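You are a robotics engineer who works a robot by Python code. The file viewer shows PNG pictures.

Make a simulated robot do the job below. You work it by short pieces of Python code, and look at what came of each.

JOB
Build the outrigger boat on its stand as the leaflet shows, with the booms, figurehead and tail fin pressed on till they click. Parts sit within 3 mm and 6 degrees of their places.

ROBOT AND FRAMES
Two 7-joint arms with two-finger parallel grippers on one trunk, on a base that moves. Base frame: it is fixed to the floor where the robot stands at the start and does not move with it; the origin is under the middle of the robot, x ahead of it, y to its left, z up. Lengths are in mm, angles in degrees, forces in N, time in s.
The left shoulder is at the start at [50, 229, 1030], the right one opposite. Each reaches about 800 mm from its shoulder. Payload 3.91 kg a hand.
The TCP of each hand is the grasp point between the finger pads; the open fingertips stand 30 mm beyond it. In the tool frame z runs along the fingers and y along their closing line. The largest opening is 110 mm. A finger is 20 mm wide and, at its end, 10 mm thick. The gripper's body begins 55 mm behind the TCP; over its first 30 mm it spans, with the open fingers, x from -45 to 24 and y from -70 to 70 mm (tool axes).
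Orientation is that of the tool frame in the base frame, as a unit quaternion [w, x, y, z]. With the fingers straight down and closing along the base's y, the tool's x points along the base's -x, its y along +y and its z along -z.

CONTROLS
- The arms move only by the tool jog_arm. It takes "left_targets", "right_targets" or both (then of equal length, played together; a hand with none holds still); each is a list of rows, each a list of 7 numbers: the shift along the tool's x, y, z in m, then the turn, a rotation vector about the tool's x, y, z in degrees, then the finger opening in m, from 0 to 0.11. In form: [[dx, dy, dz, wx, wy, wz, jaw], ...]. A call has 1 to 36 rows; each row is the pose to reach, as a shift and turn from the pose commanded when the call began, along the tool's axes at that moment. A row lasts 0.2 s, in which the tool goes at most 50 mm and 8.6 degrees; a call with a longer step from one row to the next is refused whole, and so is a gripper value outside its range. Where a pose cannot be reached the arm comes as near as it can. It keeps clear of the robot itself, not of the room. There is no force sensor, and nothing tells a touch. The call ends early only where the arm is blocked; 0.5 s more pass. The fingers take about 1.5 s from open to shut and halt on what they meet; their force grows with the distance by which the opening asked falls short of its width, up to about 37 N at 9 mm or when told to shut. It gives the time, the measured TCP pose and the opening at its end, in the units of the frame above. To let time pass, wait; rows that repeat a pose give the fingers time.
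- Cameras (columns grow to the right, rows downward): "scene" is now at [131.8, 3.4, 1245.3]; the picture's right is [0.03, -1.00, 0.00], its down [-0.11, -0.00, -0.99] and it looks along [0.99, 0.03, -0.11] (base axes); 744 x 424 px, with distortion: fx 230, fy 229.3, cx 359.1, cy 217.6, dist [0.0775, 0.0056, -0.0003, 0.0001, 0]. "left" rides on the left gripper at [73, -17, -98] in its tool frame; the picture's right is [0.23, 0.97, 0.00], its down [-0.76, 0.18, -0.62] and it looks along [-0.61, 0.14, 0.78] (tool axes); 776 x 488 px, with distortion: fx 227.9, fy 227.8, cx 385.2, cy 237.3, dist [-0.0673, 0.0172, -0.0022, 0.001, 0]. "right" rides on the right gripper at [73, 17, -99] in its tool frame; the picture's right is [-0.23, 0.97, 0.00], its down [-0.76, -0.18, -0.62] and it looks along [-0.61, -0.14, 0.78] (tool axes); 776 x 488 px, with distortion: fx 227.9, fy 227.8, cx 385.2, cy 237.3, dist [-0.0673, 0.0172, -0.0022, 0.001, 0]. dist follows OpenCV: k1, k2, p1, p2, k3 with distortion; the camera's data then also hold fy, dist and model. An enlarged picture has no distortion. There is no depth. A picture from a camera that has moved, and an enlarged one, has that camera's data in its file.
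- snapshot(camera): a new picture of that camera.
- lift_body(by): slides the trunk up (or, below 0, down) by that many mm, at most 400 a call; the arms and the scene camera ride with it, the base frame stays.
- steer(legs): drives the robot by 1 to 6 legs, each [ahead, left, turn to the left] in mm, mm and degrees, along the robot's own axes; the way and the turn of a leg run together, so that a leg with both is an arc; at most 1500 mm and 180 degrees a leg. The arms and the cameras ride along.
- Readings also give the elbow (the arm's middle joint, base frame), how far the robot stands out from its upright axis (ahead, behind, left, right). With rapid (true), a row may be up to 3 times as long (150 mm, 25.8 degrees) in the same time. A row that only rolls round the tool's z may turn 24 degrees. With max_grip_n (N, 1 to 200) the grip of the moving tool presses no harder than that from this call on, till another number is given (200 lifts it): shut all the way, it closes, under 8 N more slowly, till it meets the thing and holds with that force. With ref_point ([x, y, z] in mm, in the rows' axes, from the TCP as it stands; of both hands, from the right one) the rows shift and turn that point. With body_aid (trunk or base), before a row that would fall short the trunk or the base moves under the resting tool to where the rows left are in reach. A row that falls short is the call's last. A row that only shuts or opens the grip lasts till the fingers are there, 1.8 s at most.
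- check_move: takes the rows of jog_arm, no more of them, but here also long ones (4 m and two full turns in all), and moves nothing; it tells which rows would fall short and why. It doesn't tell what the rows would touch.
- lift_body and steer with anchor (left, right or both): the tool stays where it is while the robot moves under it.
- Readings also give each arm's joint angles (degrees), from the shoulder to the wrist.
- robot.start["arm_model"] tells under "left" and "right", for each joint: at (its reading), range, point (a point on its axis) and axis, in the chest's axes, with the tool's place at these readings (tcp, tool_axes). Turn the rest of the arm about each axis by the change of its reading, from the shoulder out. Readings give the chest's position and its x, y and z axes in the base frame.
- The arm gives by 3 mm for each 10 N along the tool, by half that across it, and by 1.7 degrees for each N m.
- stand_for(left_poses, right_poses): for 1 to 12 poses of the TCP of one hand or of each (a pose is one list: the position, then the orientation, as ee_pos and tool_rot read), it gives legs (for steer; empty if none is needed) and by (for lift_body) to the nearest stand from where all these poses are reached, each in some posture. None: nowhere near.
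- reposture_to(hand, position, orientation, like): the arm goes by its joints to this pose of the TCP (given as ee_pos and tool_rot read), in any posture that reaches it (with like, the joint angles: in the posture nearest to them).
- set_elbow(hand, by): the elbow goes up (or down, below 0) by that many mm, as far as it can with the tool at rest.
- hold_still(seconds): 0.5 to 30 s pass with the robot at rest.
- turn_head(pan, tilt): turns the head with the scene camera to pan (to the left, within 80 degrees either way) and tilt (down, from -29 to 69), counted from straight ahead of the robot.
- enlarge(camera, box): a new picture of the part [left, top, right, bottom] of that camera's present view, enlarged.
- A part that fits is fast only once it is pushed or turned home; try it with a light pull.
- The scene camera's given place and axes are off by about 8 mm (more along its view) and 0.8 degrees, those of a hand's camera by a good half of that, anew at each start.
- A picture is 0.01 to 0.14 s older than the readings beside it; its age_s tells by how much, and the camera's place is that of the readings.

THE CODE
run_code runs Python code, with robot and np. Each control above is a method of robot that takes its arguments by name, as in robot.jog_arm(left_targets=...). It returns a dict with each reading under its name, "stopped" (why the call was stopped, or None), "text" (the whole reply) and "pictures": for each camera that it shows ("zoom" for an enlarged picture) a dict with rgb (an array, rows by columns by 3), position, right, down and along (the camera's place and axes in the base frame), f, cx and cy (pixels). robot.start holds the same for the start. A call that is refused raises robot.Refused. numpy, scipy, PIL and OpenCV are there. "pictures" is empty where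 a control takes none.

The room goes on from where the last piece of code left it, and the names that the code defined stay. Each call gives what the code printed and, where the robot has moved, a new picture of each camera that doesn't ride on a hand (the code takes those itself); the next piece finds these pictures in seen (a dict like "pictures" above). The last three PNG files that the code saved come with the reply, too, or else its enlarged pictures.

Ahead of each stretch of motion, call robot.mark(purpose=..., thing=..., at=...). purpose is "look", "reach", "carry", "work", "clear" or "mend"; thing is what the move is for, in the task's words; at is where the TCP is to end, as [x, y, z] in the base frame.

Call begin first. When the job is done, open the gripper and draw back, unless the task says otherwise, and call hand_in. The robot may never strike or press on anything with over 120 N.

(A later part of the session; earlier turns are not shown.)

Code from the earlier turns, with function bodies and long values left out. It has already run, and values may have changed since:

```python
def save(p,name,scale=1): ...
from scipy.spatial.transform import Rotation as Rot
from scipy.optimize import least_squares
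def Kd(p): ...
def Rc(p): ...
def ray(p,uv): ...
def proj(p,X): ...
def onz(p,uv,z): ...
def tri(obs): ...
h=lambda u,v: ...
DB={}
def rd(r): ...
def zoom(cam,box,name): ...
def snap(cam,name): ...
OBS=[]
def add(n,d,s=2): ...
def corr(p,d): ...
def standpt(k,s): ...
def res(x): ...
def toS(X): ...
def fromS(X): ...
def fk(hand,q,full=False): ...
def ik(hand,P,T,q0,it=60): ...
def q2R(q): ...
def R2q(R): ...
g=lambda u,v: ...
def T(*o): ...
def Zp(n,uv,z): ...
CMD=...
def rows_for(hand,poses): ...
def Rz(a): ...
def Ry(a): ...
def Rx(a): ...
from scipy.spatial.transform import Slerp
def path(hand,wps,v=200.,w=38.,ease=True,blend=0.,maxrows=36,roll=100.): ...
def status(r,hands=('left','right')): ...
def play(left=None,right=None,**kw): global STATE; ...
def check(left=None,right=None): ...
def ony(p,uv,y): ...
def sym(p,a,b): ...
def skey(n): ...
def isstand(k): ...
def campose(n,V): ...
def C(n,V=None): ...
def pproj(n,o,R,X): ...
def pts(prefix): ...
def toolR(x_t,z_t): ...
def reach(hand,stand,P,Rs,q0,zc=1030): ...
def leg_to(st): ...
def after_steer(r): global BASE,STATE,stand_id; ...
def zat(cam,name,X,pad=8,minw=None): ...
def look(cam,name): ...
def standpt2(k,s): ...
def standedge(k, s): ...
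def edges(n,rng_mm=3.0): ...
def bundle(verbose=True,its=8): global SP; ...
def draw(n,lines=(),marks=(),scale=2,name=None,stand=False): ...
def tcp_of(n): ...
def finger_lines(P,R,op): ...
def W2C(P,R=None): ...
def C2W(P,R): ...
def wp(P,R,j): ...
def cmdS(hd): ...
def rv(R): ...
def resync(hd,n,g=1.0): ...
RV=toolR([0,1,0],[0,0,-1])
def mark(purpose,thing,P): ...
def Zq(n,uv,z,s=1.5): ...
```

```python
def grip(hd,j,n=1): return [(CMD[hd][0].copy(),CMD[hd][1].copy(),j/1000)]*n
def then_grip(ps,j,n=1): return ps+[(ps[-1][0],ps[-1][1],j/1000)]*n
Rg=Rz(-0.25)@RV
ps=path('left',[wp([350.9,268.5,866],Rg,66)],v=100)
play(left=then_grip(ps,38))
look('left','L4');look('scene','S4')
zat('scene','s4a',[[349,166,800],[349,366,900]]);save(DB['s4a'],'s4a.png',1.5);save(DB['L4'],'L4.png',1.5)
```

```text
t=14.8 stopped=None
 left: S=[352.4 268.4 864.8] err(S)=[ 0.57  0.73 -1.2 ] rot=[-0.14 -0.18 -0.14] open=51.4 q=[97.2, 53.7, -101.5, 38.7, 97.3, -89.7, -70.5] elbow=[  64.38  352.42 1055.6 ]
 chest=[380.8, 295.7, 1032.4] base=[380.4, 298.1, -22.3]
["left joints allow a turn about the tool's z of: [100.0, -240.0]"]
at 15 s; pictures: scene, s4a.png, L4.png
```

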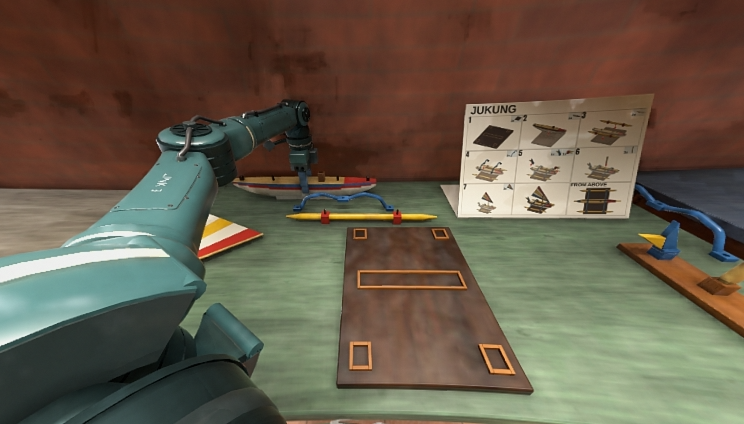

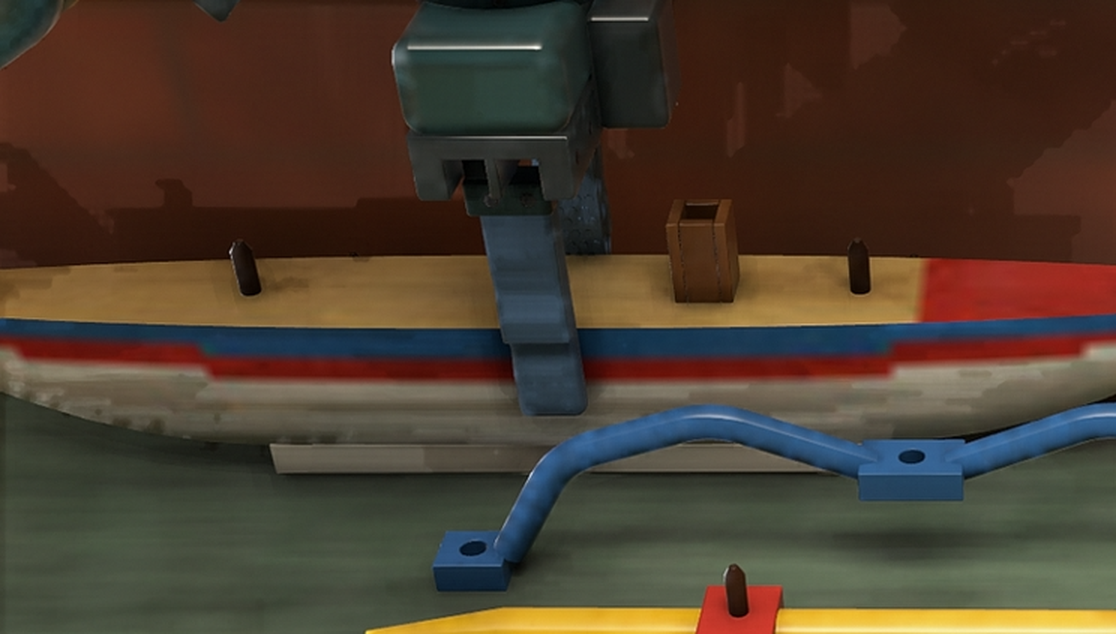

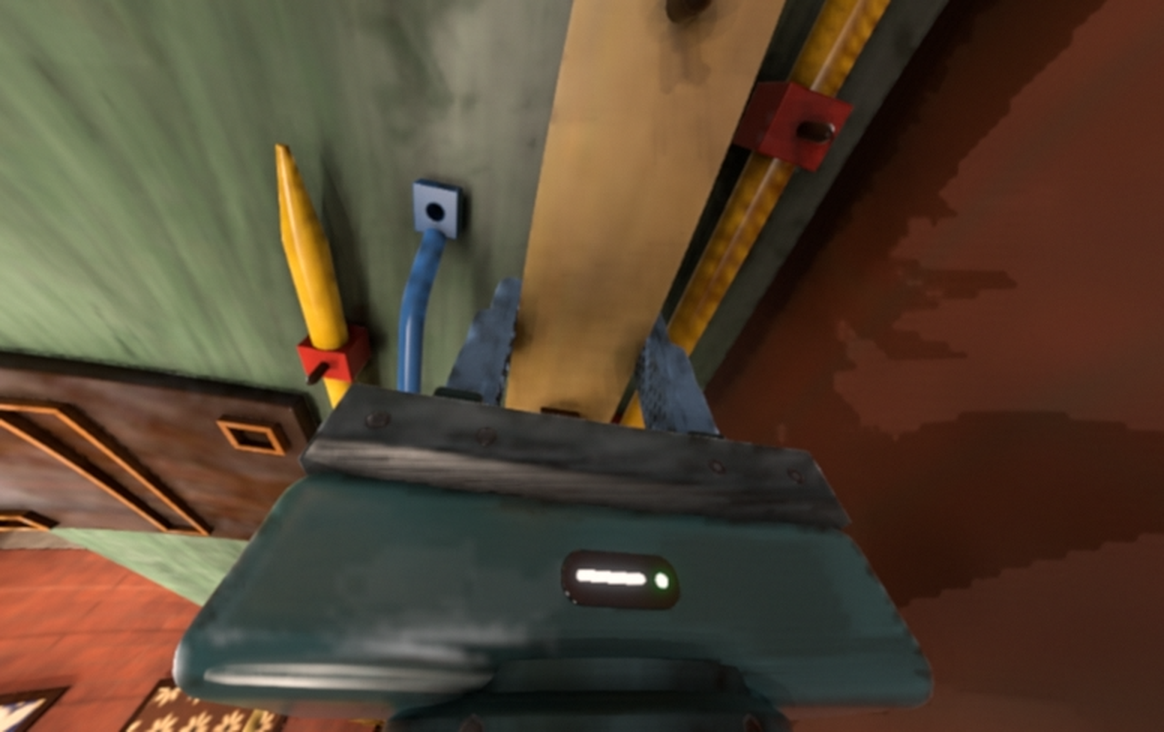

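```python
resync('left','L4',0)
ps=path('left',[wp([350,268,975],Rg,38),wp([0,-0.5,965],RV,38),wp([0,-0.5,895],RV,38)],v=170,blend=45)
if check(left=ps):
    mark('carry','hull',[0,0,879])
    play(left=ps)
    look('left','L5');look('scene','S5');look('right','R5')
    zat('scene','s5a',[[-20,110,815],[-20,-110,815],[0,0,880]]);save(DB['s5a'],'s5a.png',2);save(DB['L5'],'L5.png',1.5);save(DB['R5'],'R5.png',1.5)
```

```text
left seen [349.97 268.   865.34] minus cmd [-0.93 -0.5  -0.66] [-0.19  0.01 -0.27]
21 rows: every row is in reach
t=19.4 stopped=None
 left: S=[  0.56  -0.94 894.5 ] err(S)=[-0.05 -0.03 -0.5 ] rot=[-0.11  0.23  0.19] open=38.2 q=[109.7, 41.3, -103.1, 114.0, 103.7, -84.2, 15.7] elbow=[  62.34  292.51 1111.5 ]
 chest=[381.2, 295.8, 1030.6] base=[380.4, 298.1, -22.3]
["left joints allow a turn about the tool's z of: [190.0, -160.0]"]
at 19 s; pictures: scene, s5a.png, L5.png, R5.png
```

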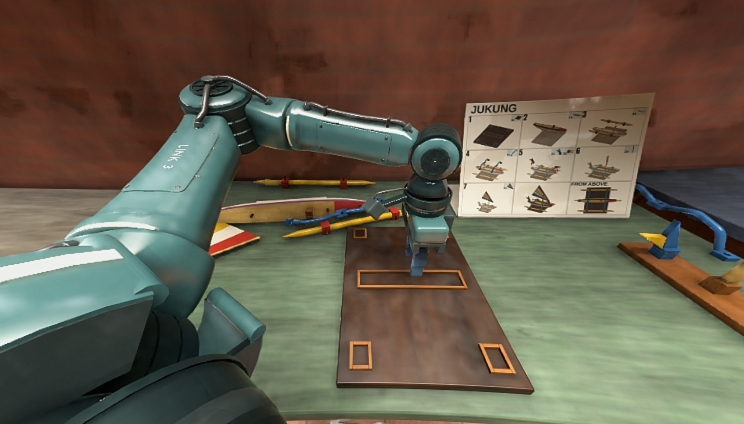

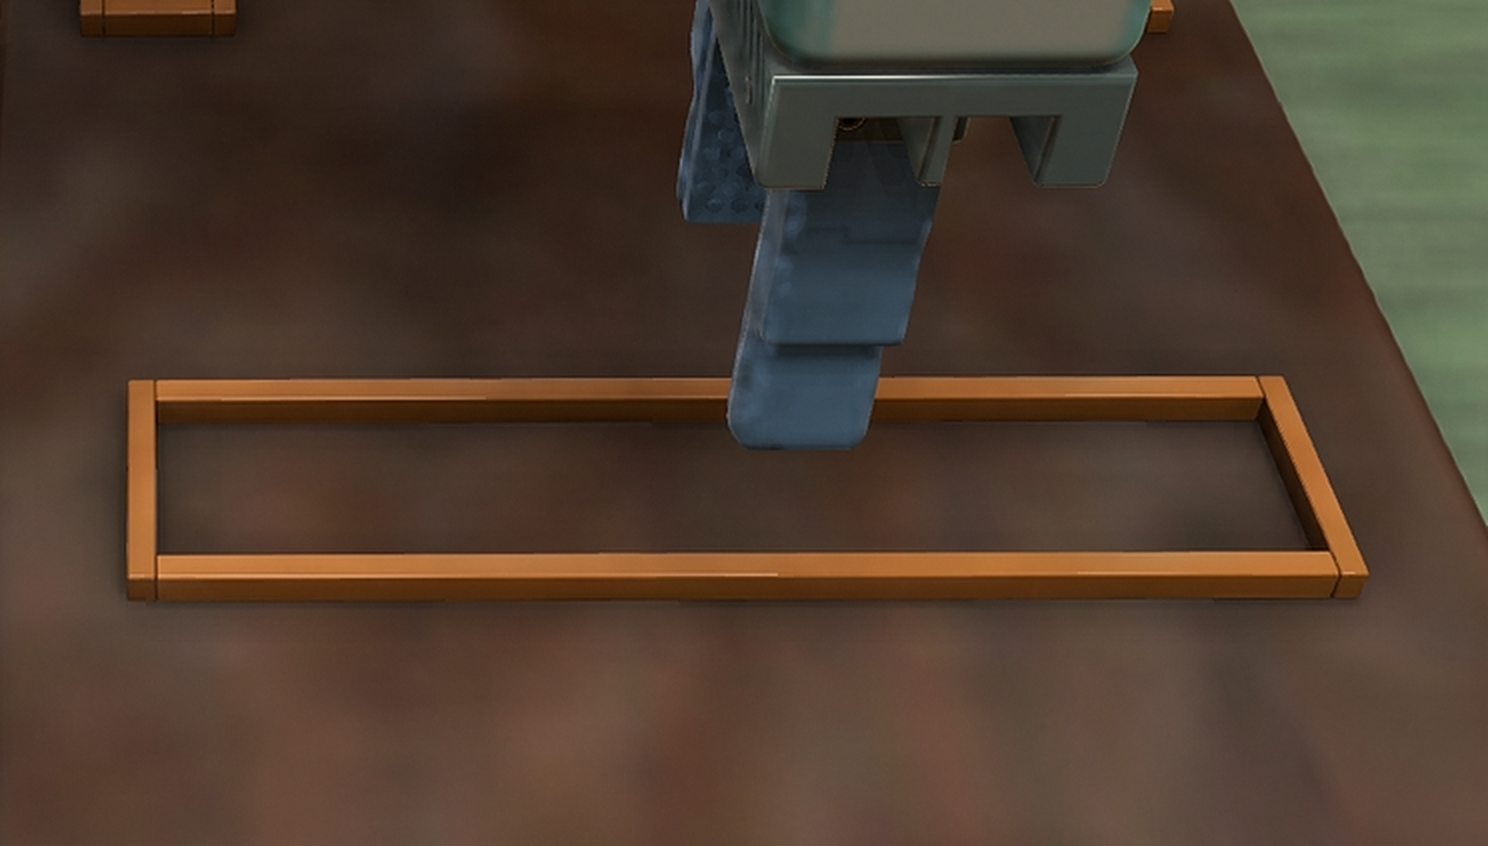

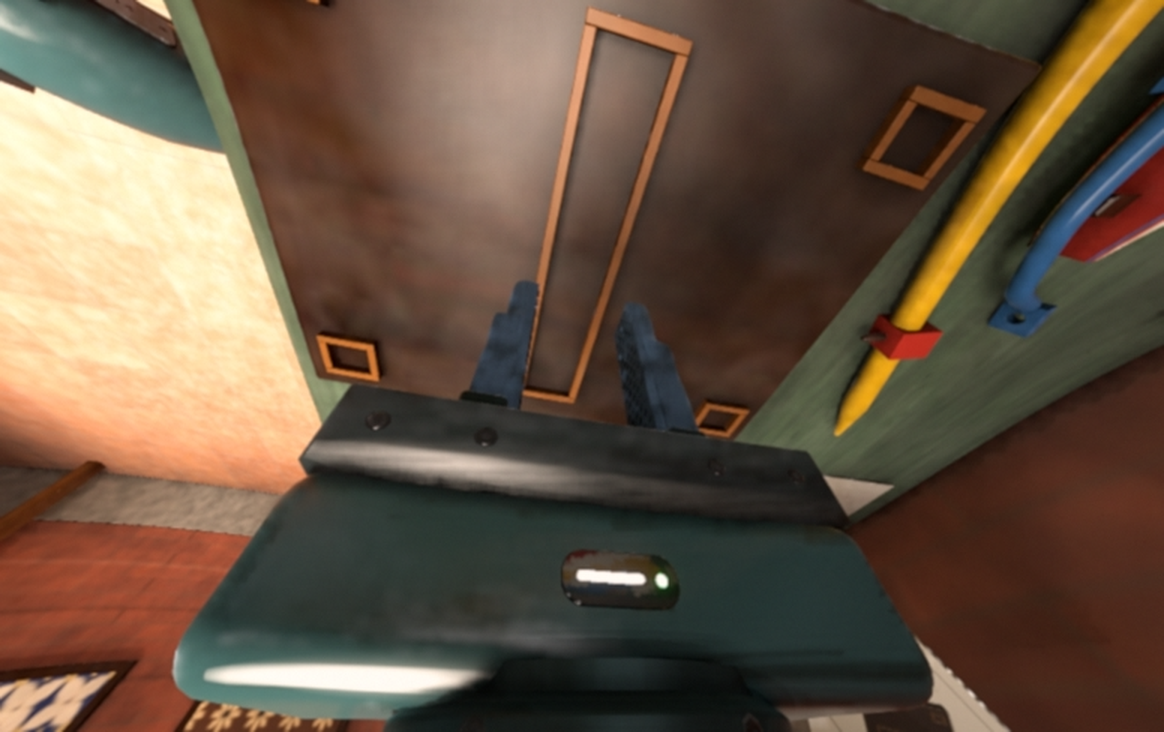

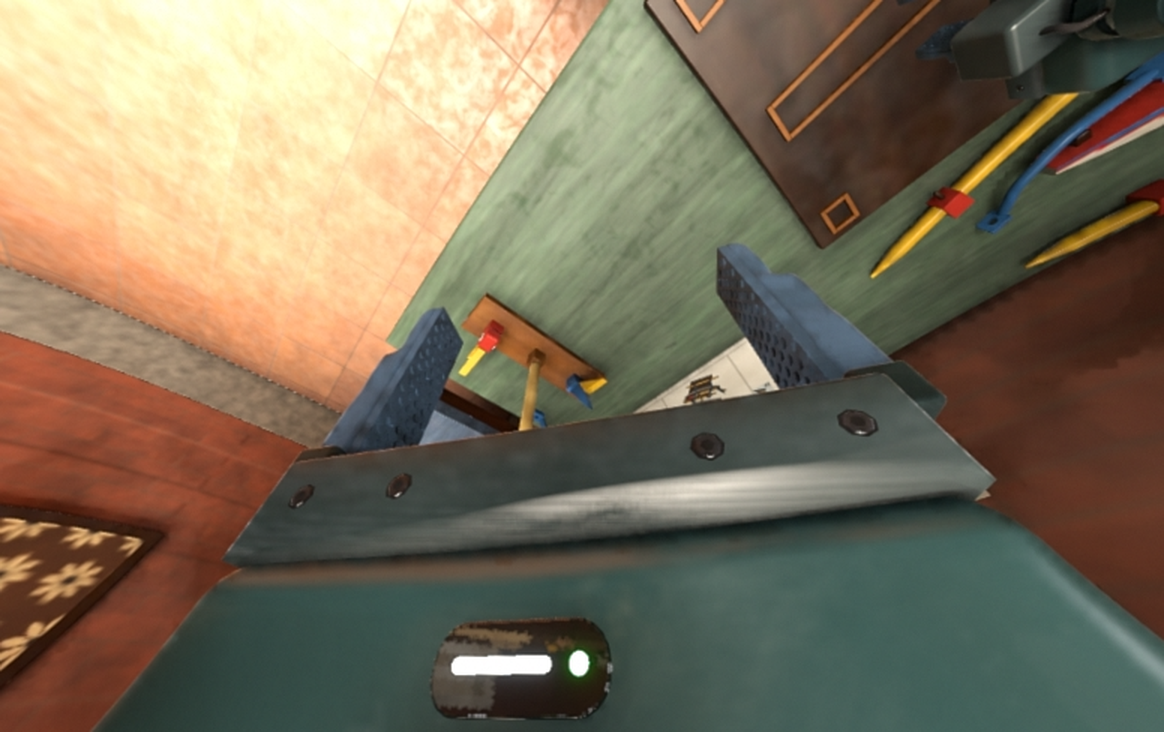

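```python
zoom('scene',[205,170,335,244],'s5b');zoom('scene',[285,170,415,244],'s5c');zoom('scene',[200,190,290,270],'s5d')
zoom('left',[540,0,776,300],'l5b');zoom('right',[570,20,776,200],'r5b')
save(DB['s5b'],'s5b.png',2);save(DB['s5c'],'s5c.png',2);save(DB['r5b'],'r5b.png',2)
```

```text
at 19 s; pictures: s5b.png, s5c.png, r5b.png
```

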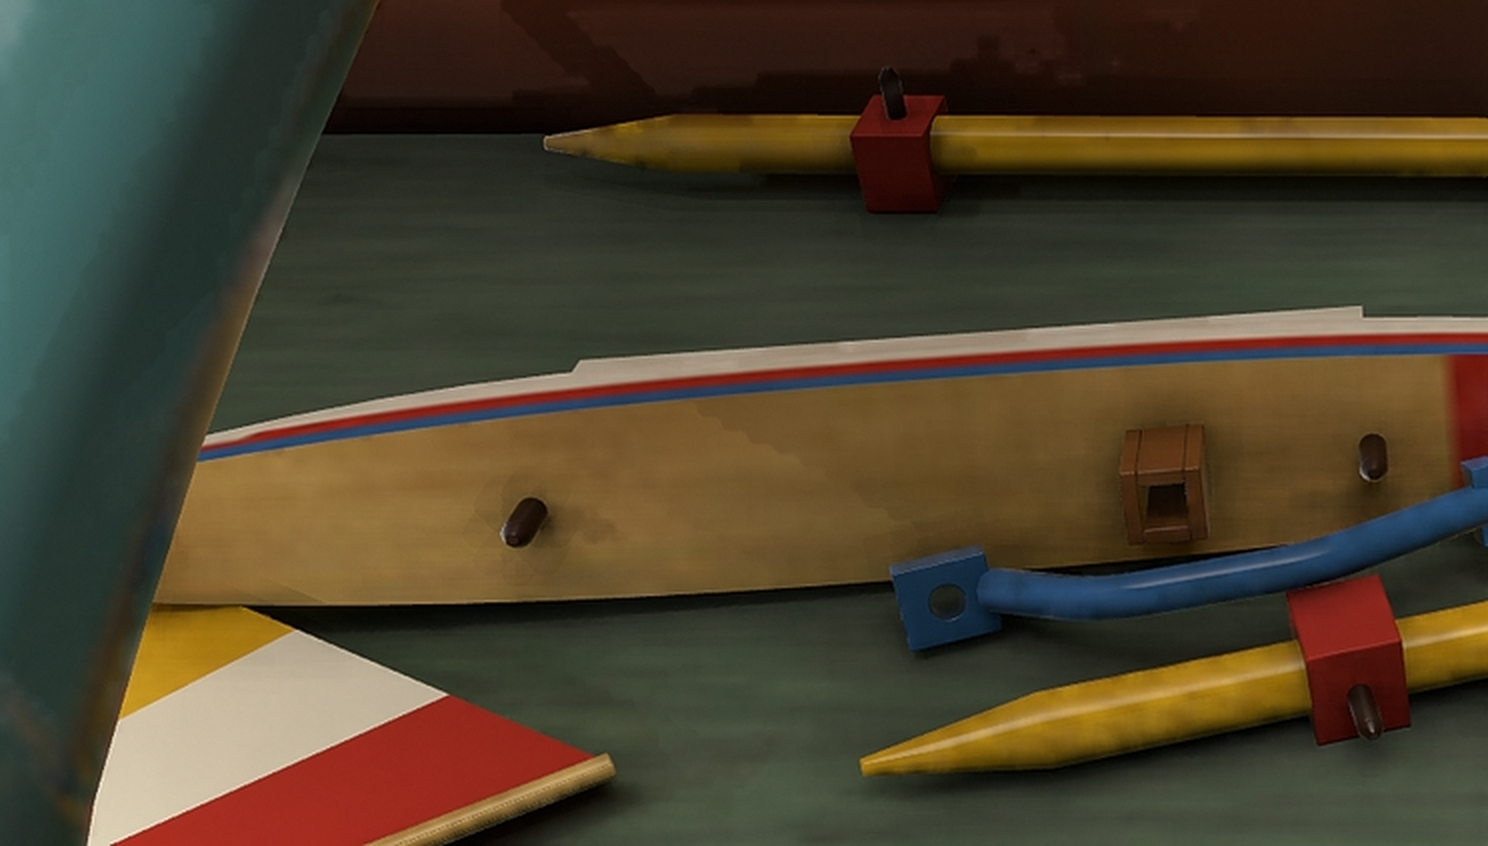

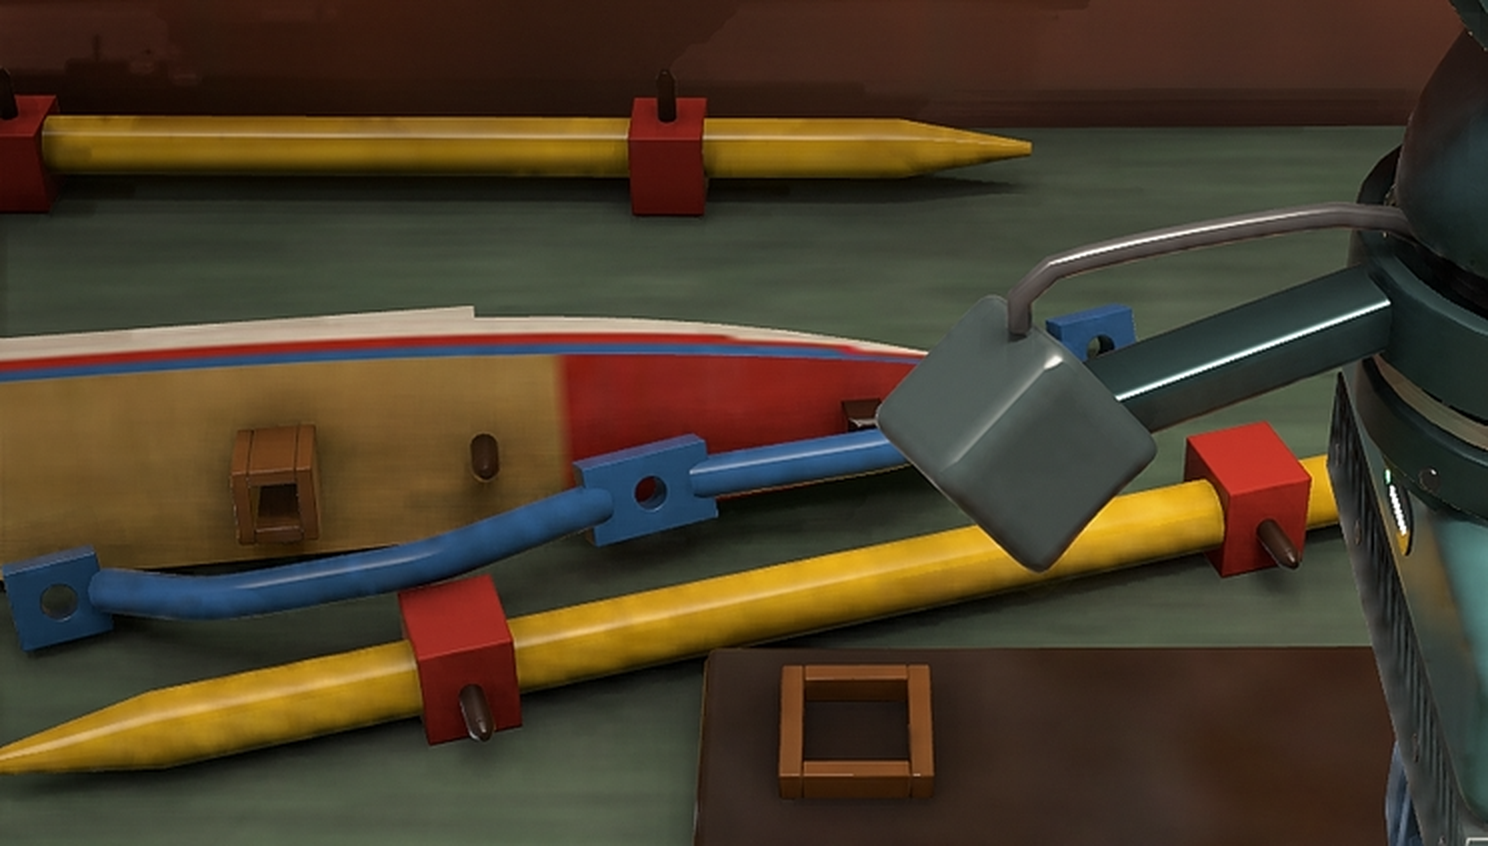

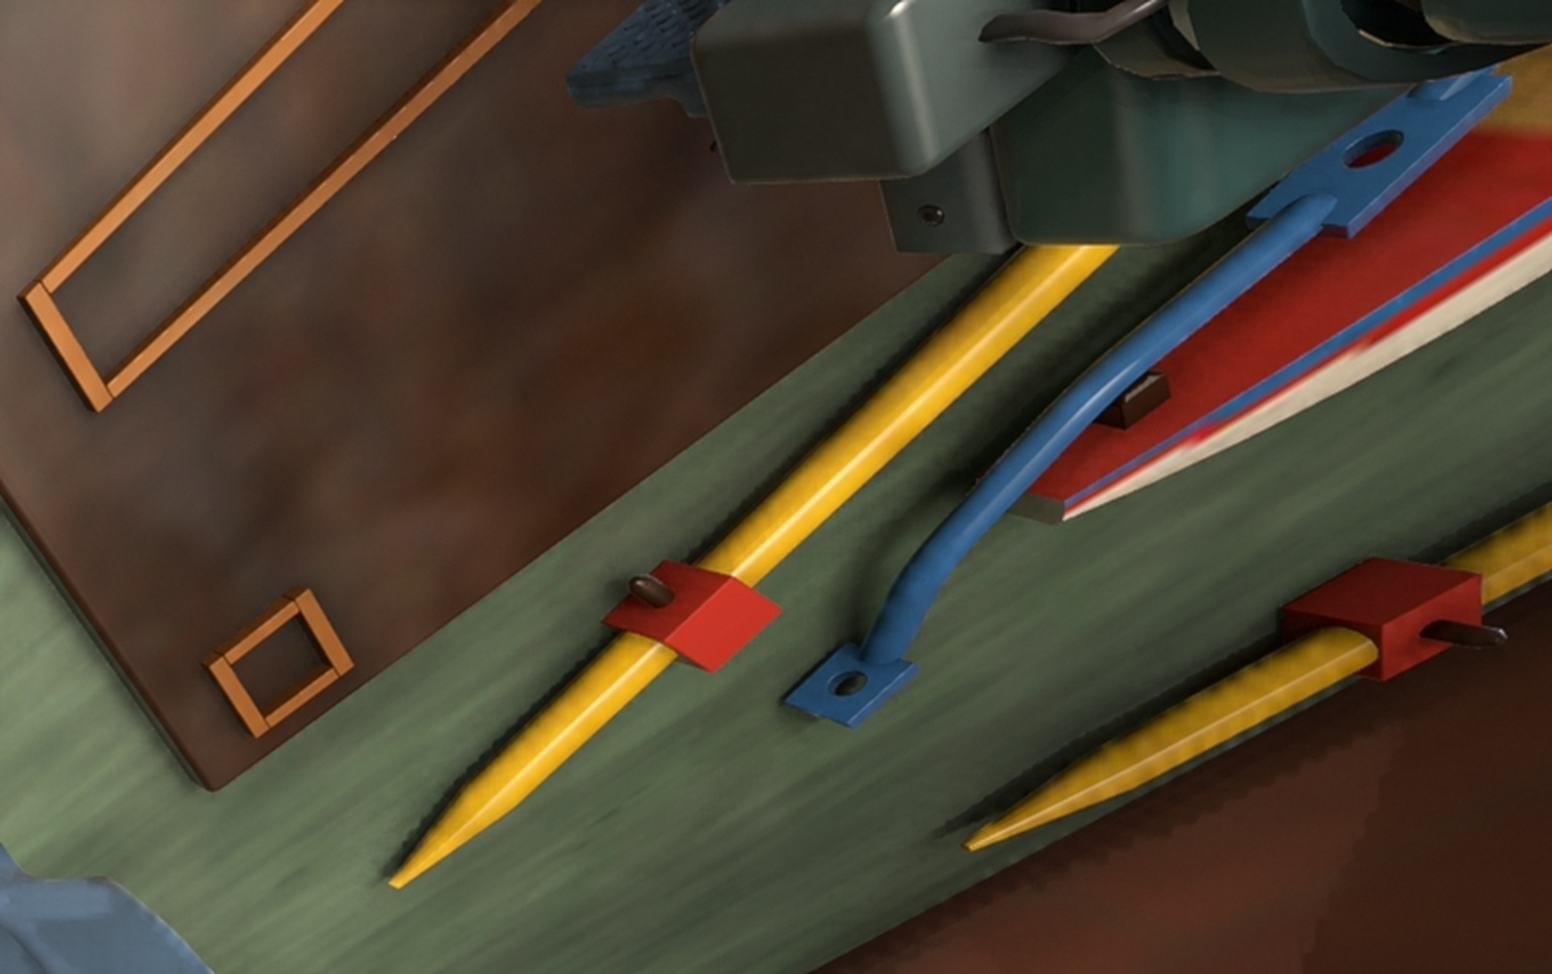

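```python
zat('left','l5a',[[0,105,822],[160,120,822],[0,-105,822]])
print(edges('l5a'),edges('s5a'),edges('r5b'),edges('s5c')); bundle(0)
HULL={'pegA':(0,100,18),'pegF':(0,-100,18),'pegA0':(0,100,0),'pegF0':(0,-100,0),'bow_p':(12,-220,0),'bow_s':(-12,-220,0),'stern_p':(12,220,0),'stern_s':(-12,220,0),'bowpeg':(0,-195,14),'sternpeg':(0,195,14)}
for a,x in(('p',1),('s',-1)):
    for b,y in(('a',1),('f',-1)):
        HULL['st_'+a+b]=(9.35*x,-50+9.35*y,27.3);HULL['sb_'+a+b]=(9.35*x,-50+9.35*y,0);HULL['k_'+a+b]=(16*x,100*y,-60)
FLOAT={'pegL':(0,100,42),'pegR':(0,-100,42),'tipL':(0,210,16.4),'tipR':(0,-210,16.4)}
BOOM={'holeC':(0,0,41.4),'holeL':(0,140,8),'holeR':(0,-140,8)}
for s,y0 in(('L',100),('R',-100)):
    for a,x in(('f',1),('n',-1)):
        for b,y in(('l',1),('r',-1)):
            FLOAT[f'{s}t_{a}{b}']=(13*x,y0+11*y,26);FLOAT[f'{s}b_{a}{b}']=(13*x,y0+11*y,0)
            BOOM[f'{s}t_{a}{b}']=(9.75*x,y0*1.4+10.75*y,8);BOOM[f'{s}b_{a}{b}']=(9.75*x,y0*1.4+10.75*y,0)
            BOOM[f'Ct_{a}{b}']=(9.75*x,16*y,41.4);BOOM[f'Cb_{a}{b}']=(9.75*x,16*y,33.4)
def rigid(M,obs,P0,R0,prior=(200,60),verbose=True):
    """obs: list of (picture, scale, {name:uv}); pose in the stand frame"""
    cs={n:C(n) for n,_,_ in obs}; P0=np.array(P0,float)
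    def pose(x): return P0+x[:3],Rot.from_rotvec(np.radians(x[3:])).as_matrix()@R0
    def rs(x):
        P,R=pose(x); r=[]
        for n,s,d in obs: r+=list((proj(cs[n],fromS(np.array([M[k] for k in d])@R.T+P))-(np.array(list(d.values()))/s-.5)).ravel()/.7)
        return np.r_[r,x[:3]/prior[0],x[3:]/prior[1]]
    f=least_squares(rs,np.zeros(6),loss='soft_l1',f_scale=2); P,R=pose(f.x)
    sd=np.sqrt(np.diag(np.linalg.inv(f.jac.T@f.jac))); e=np.linalg.norm(f.fun[:-6].reshape(-1,2),axis=1)*.7; ks=[(n,k) for n,s,d in obs for k in d]
    if verbose: print('P',P,'yaw,pitch(u),roll(v)',Rot.from_matrix(R).as_euler('ZXY',degrees=True),'sd',sd,'med',np.median(e).round(2),[(k,round(float(a),1)) for k,a in zip(ks,e) if a>2])
    return P,R
HP=rigid(HULL,[('s5b',2,{'pegA':(512,538),'pegF':(1374,475),'st_pa':(1119,477),'st_pf':(1201,470),'st_sa':(1127,544),'st_sf':(1208,539),'sb_pa':(1126,430),'sb_pf':(1204,424),'k_pa':(581,360),'k_pf':(1362,306)}),('r5b',2,{'bow_p':(1066,501),'bowpeg':(1134,391)})],[270,290,826],Ry(-80))
FP=rigid(FLOAT,[('s5b',2,{'tipL':(861,767)}),('s5c',2,{'pegL':(484,736),'pegR':(1294,563),'Lt_fl':(421,661),'Lt_fr':(512,646),'Lt_nl':(430,744),'Lt_nr':(522,726),'Lb_fl':(399,592),'Lb_fr':(490,576),'Rb_fl':(1187,437),'Rb_fr':(1268,422),'Rt_fr':(1311,478),'Rt_fl':(1227,492),'Rt_nl':(1224,576)}),('r5b',2,{'tipR':(395,886),'pegR':(635,583),'Rt_nr':(603,622),'Rt_fr':(666,644),'Rb_fr':(712,672),'Rb_fl':(781,609),'Rt_fl':(729,577),'Rt_nl':(665,561)})],[220,100,814],Ry(-90))
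BP=rigid(BOOM,[('s5c',2,{'holeC':(651,493),'holeL':(58,601),'Ct_fl':(578,470),'Ct_fr':(704,444),'Ct_nr':(718,515),'Ct_nl':(597,546),'Lt_nl':(22,651),'Lt_fl':(5,574)}),('r5b',2,{'holeC':(1373,150),'holeR':(848,684),'Ct_nr':(1248,217),'Rt_nr':(785,701),'Rt_nl':(847,644)})],[270,150,805],Ry(-45))
for nm,M,(P,R),ks in(('hull',HULL,HP,['pegA','pegF','st_pa','st_sf','sb_pa','sb_sf','stern_p','stern_s','bow_p','bow_s','k_pa','k_sa','k_sf','bowpeg']),('float',FLOAT,FP,['tipL','tipR','pegL','pegR','Lb_fl','Lt_nl','Rt_nl']),('boom',BOOM,BP,['holeC','holeL','holeR','Lb_nl','Rb_nr','Lt_fl'])):
    print(nm,{k:(R@M[k]+P).round(1).tolist() for k in ks})
save(DB['s5d'],'s5d.png',1.5);save(DB['l5b'],'l5b.png',1.5)
```

```text
9 4 7 4
med res 0.28 stand [806.52 278.95 821.87  13.22 140.06  99.89  37.19  33.16  43.21 210.93   4.82] +- [1.03 1.02 1.21 0.09 0.21 0.15]
  bad l0a [('NR.nl', np.float64(2.0))] 0/8 edges
  bad l1a [('C.nl', np.float64(2.4))] 0/16 edges
  bad s0b [('b1.holeR', np.float64(2.2))] 0/0 edges
  bad r0b [('h.pegA', np.float64(2.7)), ('h.sock_b_nl', np.float64(2.0))] 0/0 edges
P [223.57 291.27 828.63] yaw,pitch(u),roll(v) [  8.61   0.81 -78.06] sd [0.7  0.26 0.5  0.1  0.28 0.13] med 0.58 [(('s5b', 'pegA'), 2.2), (('r5b', 'bowpeg'), 6.4)]
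P [217.44 101.23 811.45] yaw,pitch(u),roll(v) [ 17.99  -0.15 -89.5 ] sd [0.51 0.11 0.42 0.21 0.49 0.24] med 1.2 [(('s5c', 'Lt_fl'), 2.1), (('s5c', 'Lt_fr'), 3.3), (('r5b', 'Rt_fl'), 2.7)]
P [257.25 164.91 808.93] yaw,pitch(u),roll(v) [ 22.66  -0.18 -67.81] sd [0.38 0.25 0.36 0.3  0.39 0.27] med 0.59 [(('s5c', 'Ct_fr'), 2.0)]
hull {'pegA': [191.2, 387.4, 833.8], 'pegF': [221.1, 189.7, 830.9], 'st_pa': [205.2, 247.2, 842.8], 'st_sf': [204.1, 228.4, 824.3], 'sb_pa': [231.6, 251.2, 837.2], 'sb_sf': [230.5, 232.4, 818.6], 'stern_p': [193.1, 509.0, 843.5], 'stern_s': [188.1, 508.6, 820.0], 'bow_p': [259.0, 74.0, 837.2], 'bow_s': [254.0, 73.6, 813.8], 'k_pa': [269.9, 399.4, 833.3], 'k_sa': [263.3, 398.8, 802.0], 'k_sf': [293.2, 201.1, 799.1], 'bowpeg': [239.2, 96.4, 828.8]}
float {'tipL': [137.0, 295.9, 811.1], 'tipR': [266.7, -103.6, 812.1], 'pegL': [146.6, 183.4, 811.6], 'pegR': [208.4, -6.9, 812.1], 'Lb_fl': [183.2, 206.9, 824.2], 'Lt_nl': [158.3, 198.7, 798.4], 'Rt_nl': [220.1, 8.5, 798.9]}
boom {'holeC': [221.9, 150.2, 824.6], 'holeL': [196.5, 291.3, 811.5], 'holeR': [304.4, 32.9, 812.4], 'Lb_nl': [195.8, 302.6, 799.4], 'Rb_nr': [312.0, 24.4, 800.4], 'Lt_fl': [195.7, 302.6, 820.5]}
at 19 s; pictures: s5d.png, l5b.png
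```

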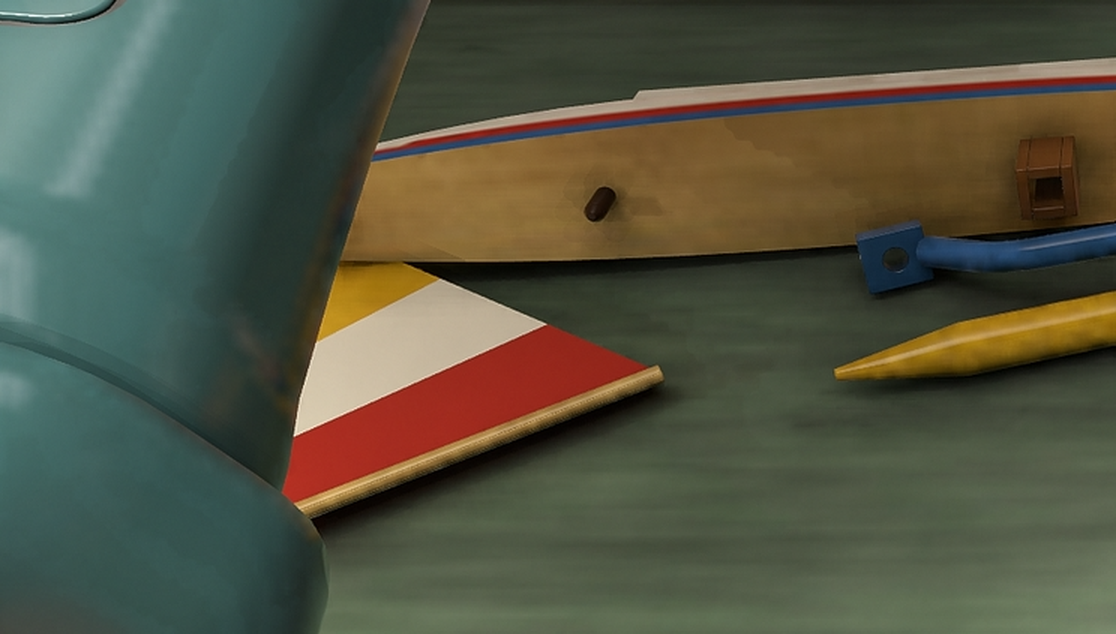

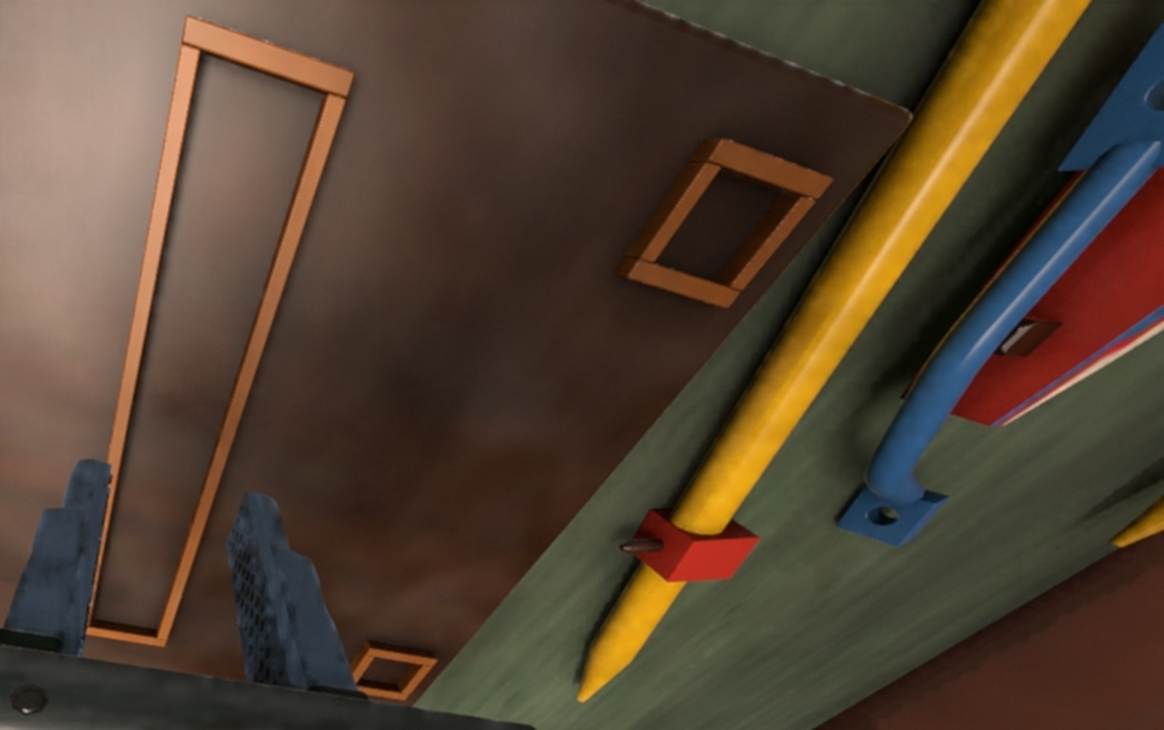

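```python
_path0=path
def path(hand,wps,**kw):
    out=_path0(hand,wps,**kw); js=[round(float(w[2]),4) for w in wps]
    if len(set(js))==1: return [(P,R,js[0]) for P,R,_ in out]
    # the jaw steps to a waypoint's value when its segment begins
    W=np.array([CMD[hand][0]]+[w[0] for w in wps]); res=[]; k=0
    for P,R,_ in out:
        def dist(i):
            a,b=W[i],W[i+1]; t=np.clip((P-a)@(b-a)/max(1e-9,(b-a)@(b-a)),0,1); return np.linalg.norm(a+t*(b-a)-P)
        while k<len(js)-1 and dist(k+1)<dist(k)-1e-6: k+=1
        res.append((P,R,js[k]))
    res[-1]=(res[-1][0],res[-1][1],js[-1]); return res
_rows0=rows_for
def rows_for(hand,poses): return [r[:6]+[round(r[6],4)] for r in _rows0(hand,poses)]
be=np.radians(52); d_h=np.array([-np.cos(be),0,-np.sin(be)]); x_h=np.array([np.sin(be),0,-np.cos(be)])
Fh=np.array([0,-50,15.5])+8.3*d_h; Gh=(Fh-30*d_h,toolR(x_h,d_h)); print(Fh,Gh[0])
def comp(A,B): return A[0]+A[1]@B[0],A[1]@B[1]
def inv(A): return -A[1].T@A[0],A[1].T
Pg,Rg=comp(HP,Gh); print(Pg,Rg)
pre=Pg-45*Rg[:,2]
ps=path('left',[wp([70,110,945],Slerp([0,1],Rot.from_matrix([RV,Rg]))(0.55).as_matrix(),32),wp(pre,Rg,32)],blend=50)
ok=check(left=ps)
Pp,Rp=comp((np.array([0,0,876.]),np.eye(3)),Gh); print(Pp)
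check(left=ps+[wp(Pg,Rg,32),wp(Pg+[0,0,100],Rg,32),wp(Pp+[100,120,100],Rp,32),wp(Pp+[0,0,60],Rp,32),wp(Pp,Rp,32)])
if ok:
    mark('mend','hull',Pg); play(left=ps); look('left','L6');look('scene','S6');save(DB['L6'],'L6.png',2)
```

```text
[ -5.11 -50.     8.96] [ 13.36 -50.    32.6 ]
[202.29 237.2  847.73] [[ 0.76  0.15  0.63]
 [ 0.11 -0.99  0.11]
 [ 0.64 -0.01 -0.77]]
14 rows: every row is in reach
[ 13.36 -50.   908.6 ]
19 rows: every row is in reach
t=22.6 stopped=None
 left: S=[173.65 231.57 885.2 ] err(S)=[-0.8   0.04  3.03] rot=[-0.28  0.21 -0.09] open=32.4 q=[115.7, 86.3, -116.8, 129.5, 50.7, -87.0, -91.6] elbow=[ -26.8   500.34 1039.3 ]
 chest=[381.2, 295.9, 1031.6] base=[380.4, 298.1, -22.3]
["left joints allow a turn about the tool's z of: [80.0, -260.0]"]
at 23 s; pictures: scene, L6.png
```

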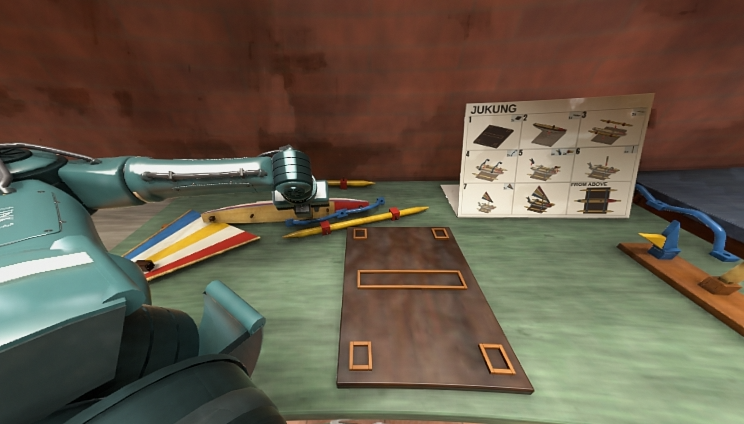

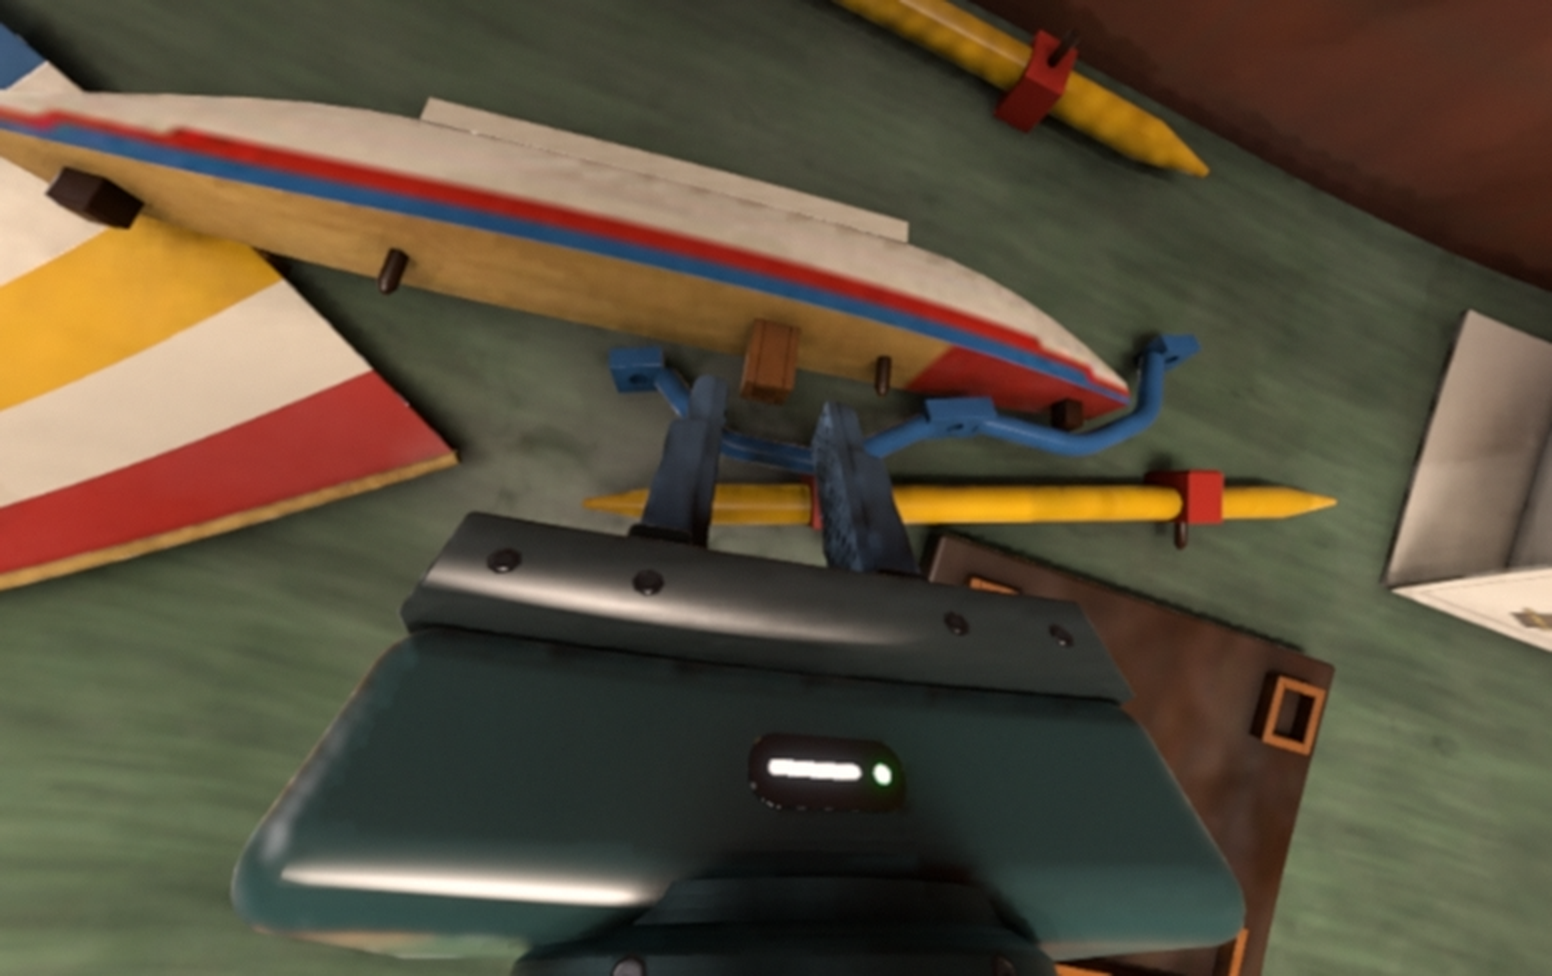

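```python
zat('left','l6s',[[120,-120,822],[160,-80,822]],minw=170);print(edges('l6s'))
zat('scene','s6b',[[-25,-110,822],[-25,110,822],[160,120,822],[160,-120,822]]);print(edges('s6b'))
zoom('left',[170,40,470,230],'l6a');zoom('left',[430,130,690,295],'l6b');zoom('scene',[110,195,280,295],'s6a')
save(DB['l6a'],'l6a.png',2);save(DB['l6b'],'l6b.png',2);save(DB['s6a'],'s6a.png',2)
```

```text
4
12
at 23 s; pictures: l6a.png, l6b.png, s6a.png
```

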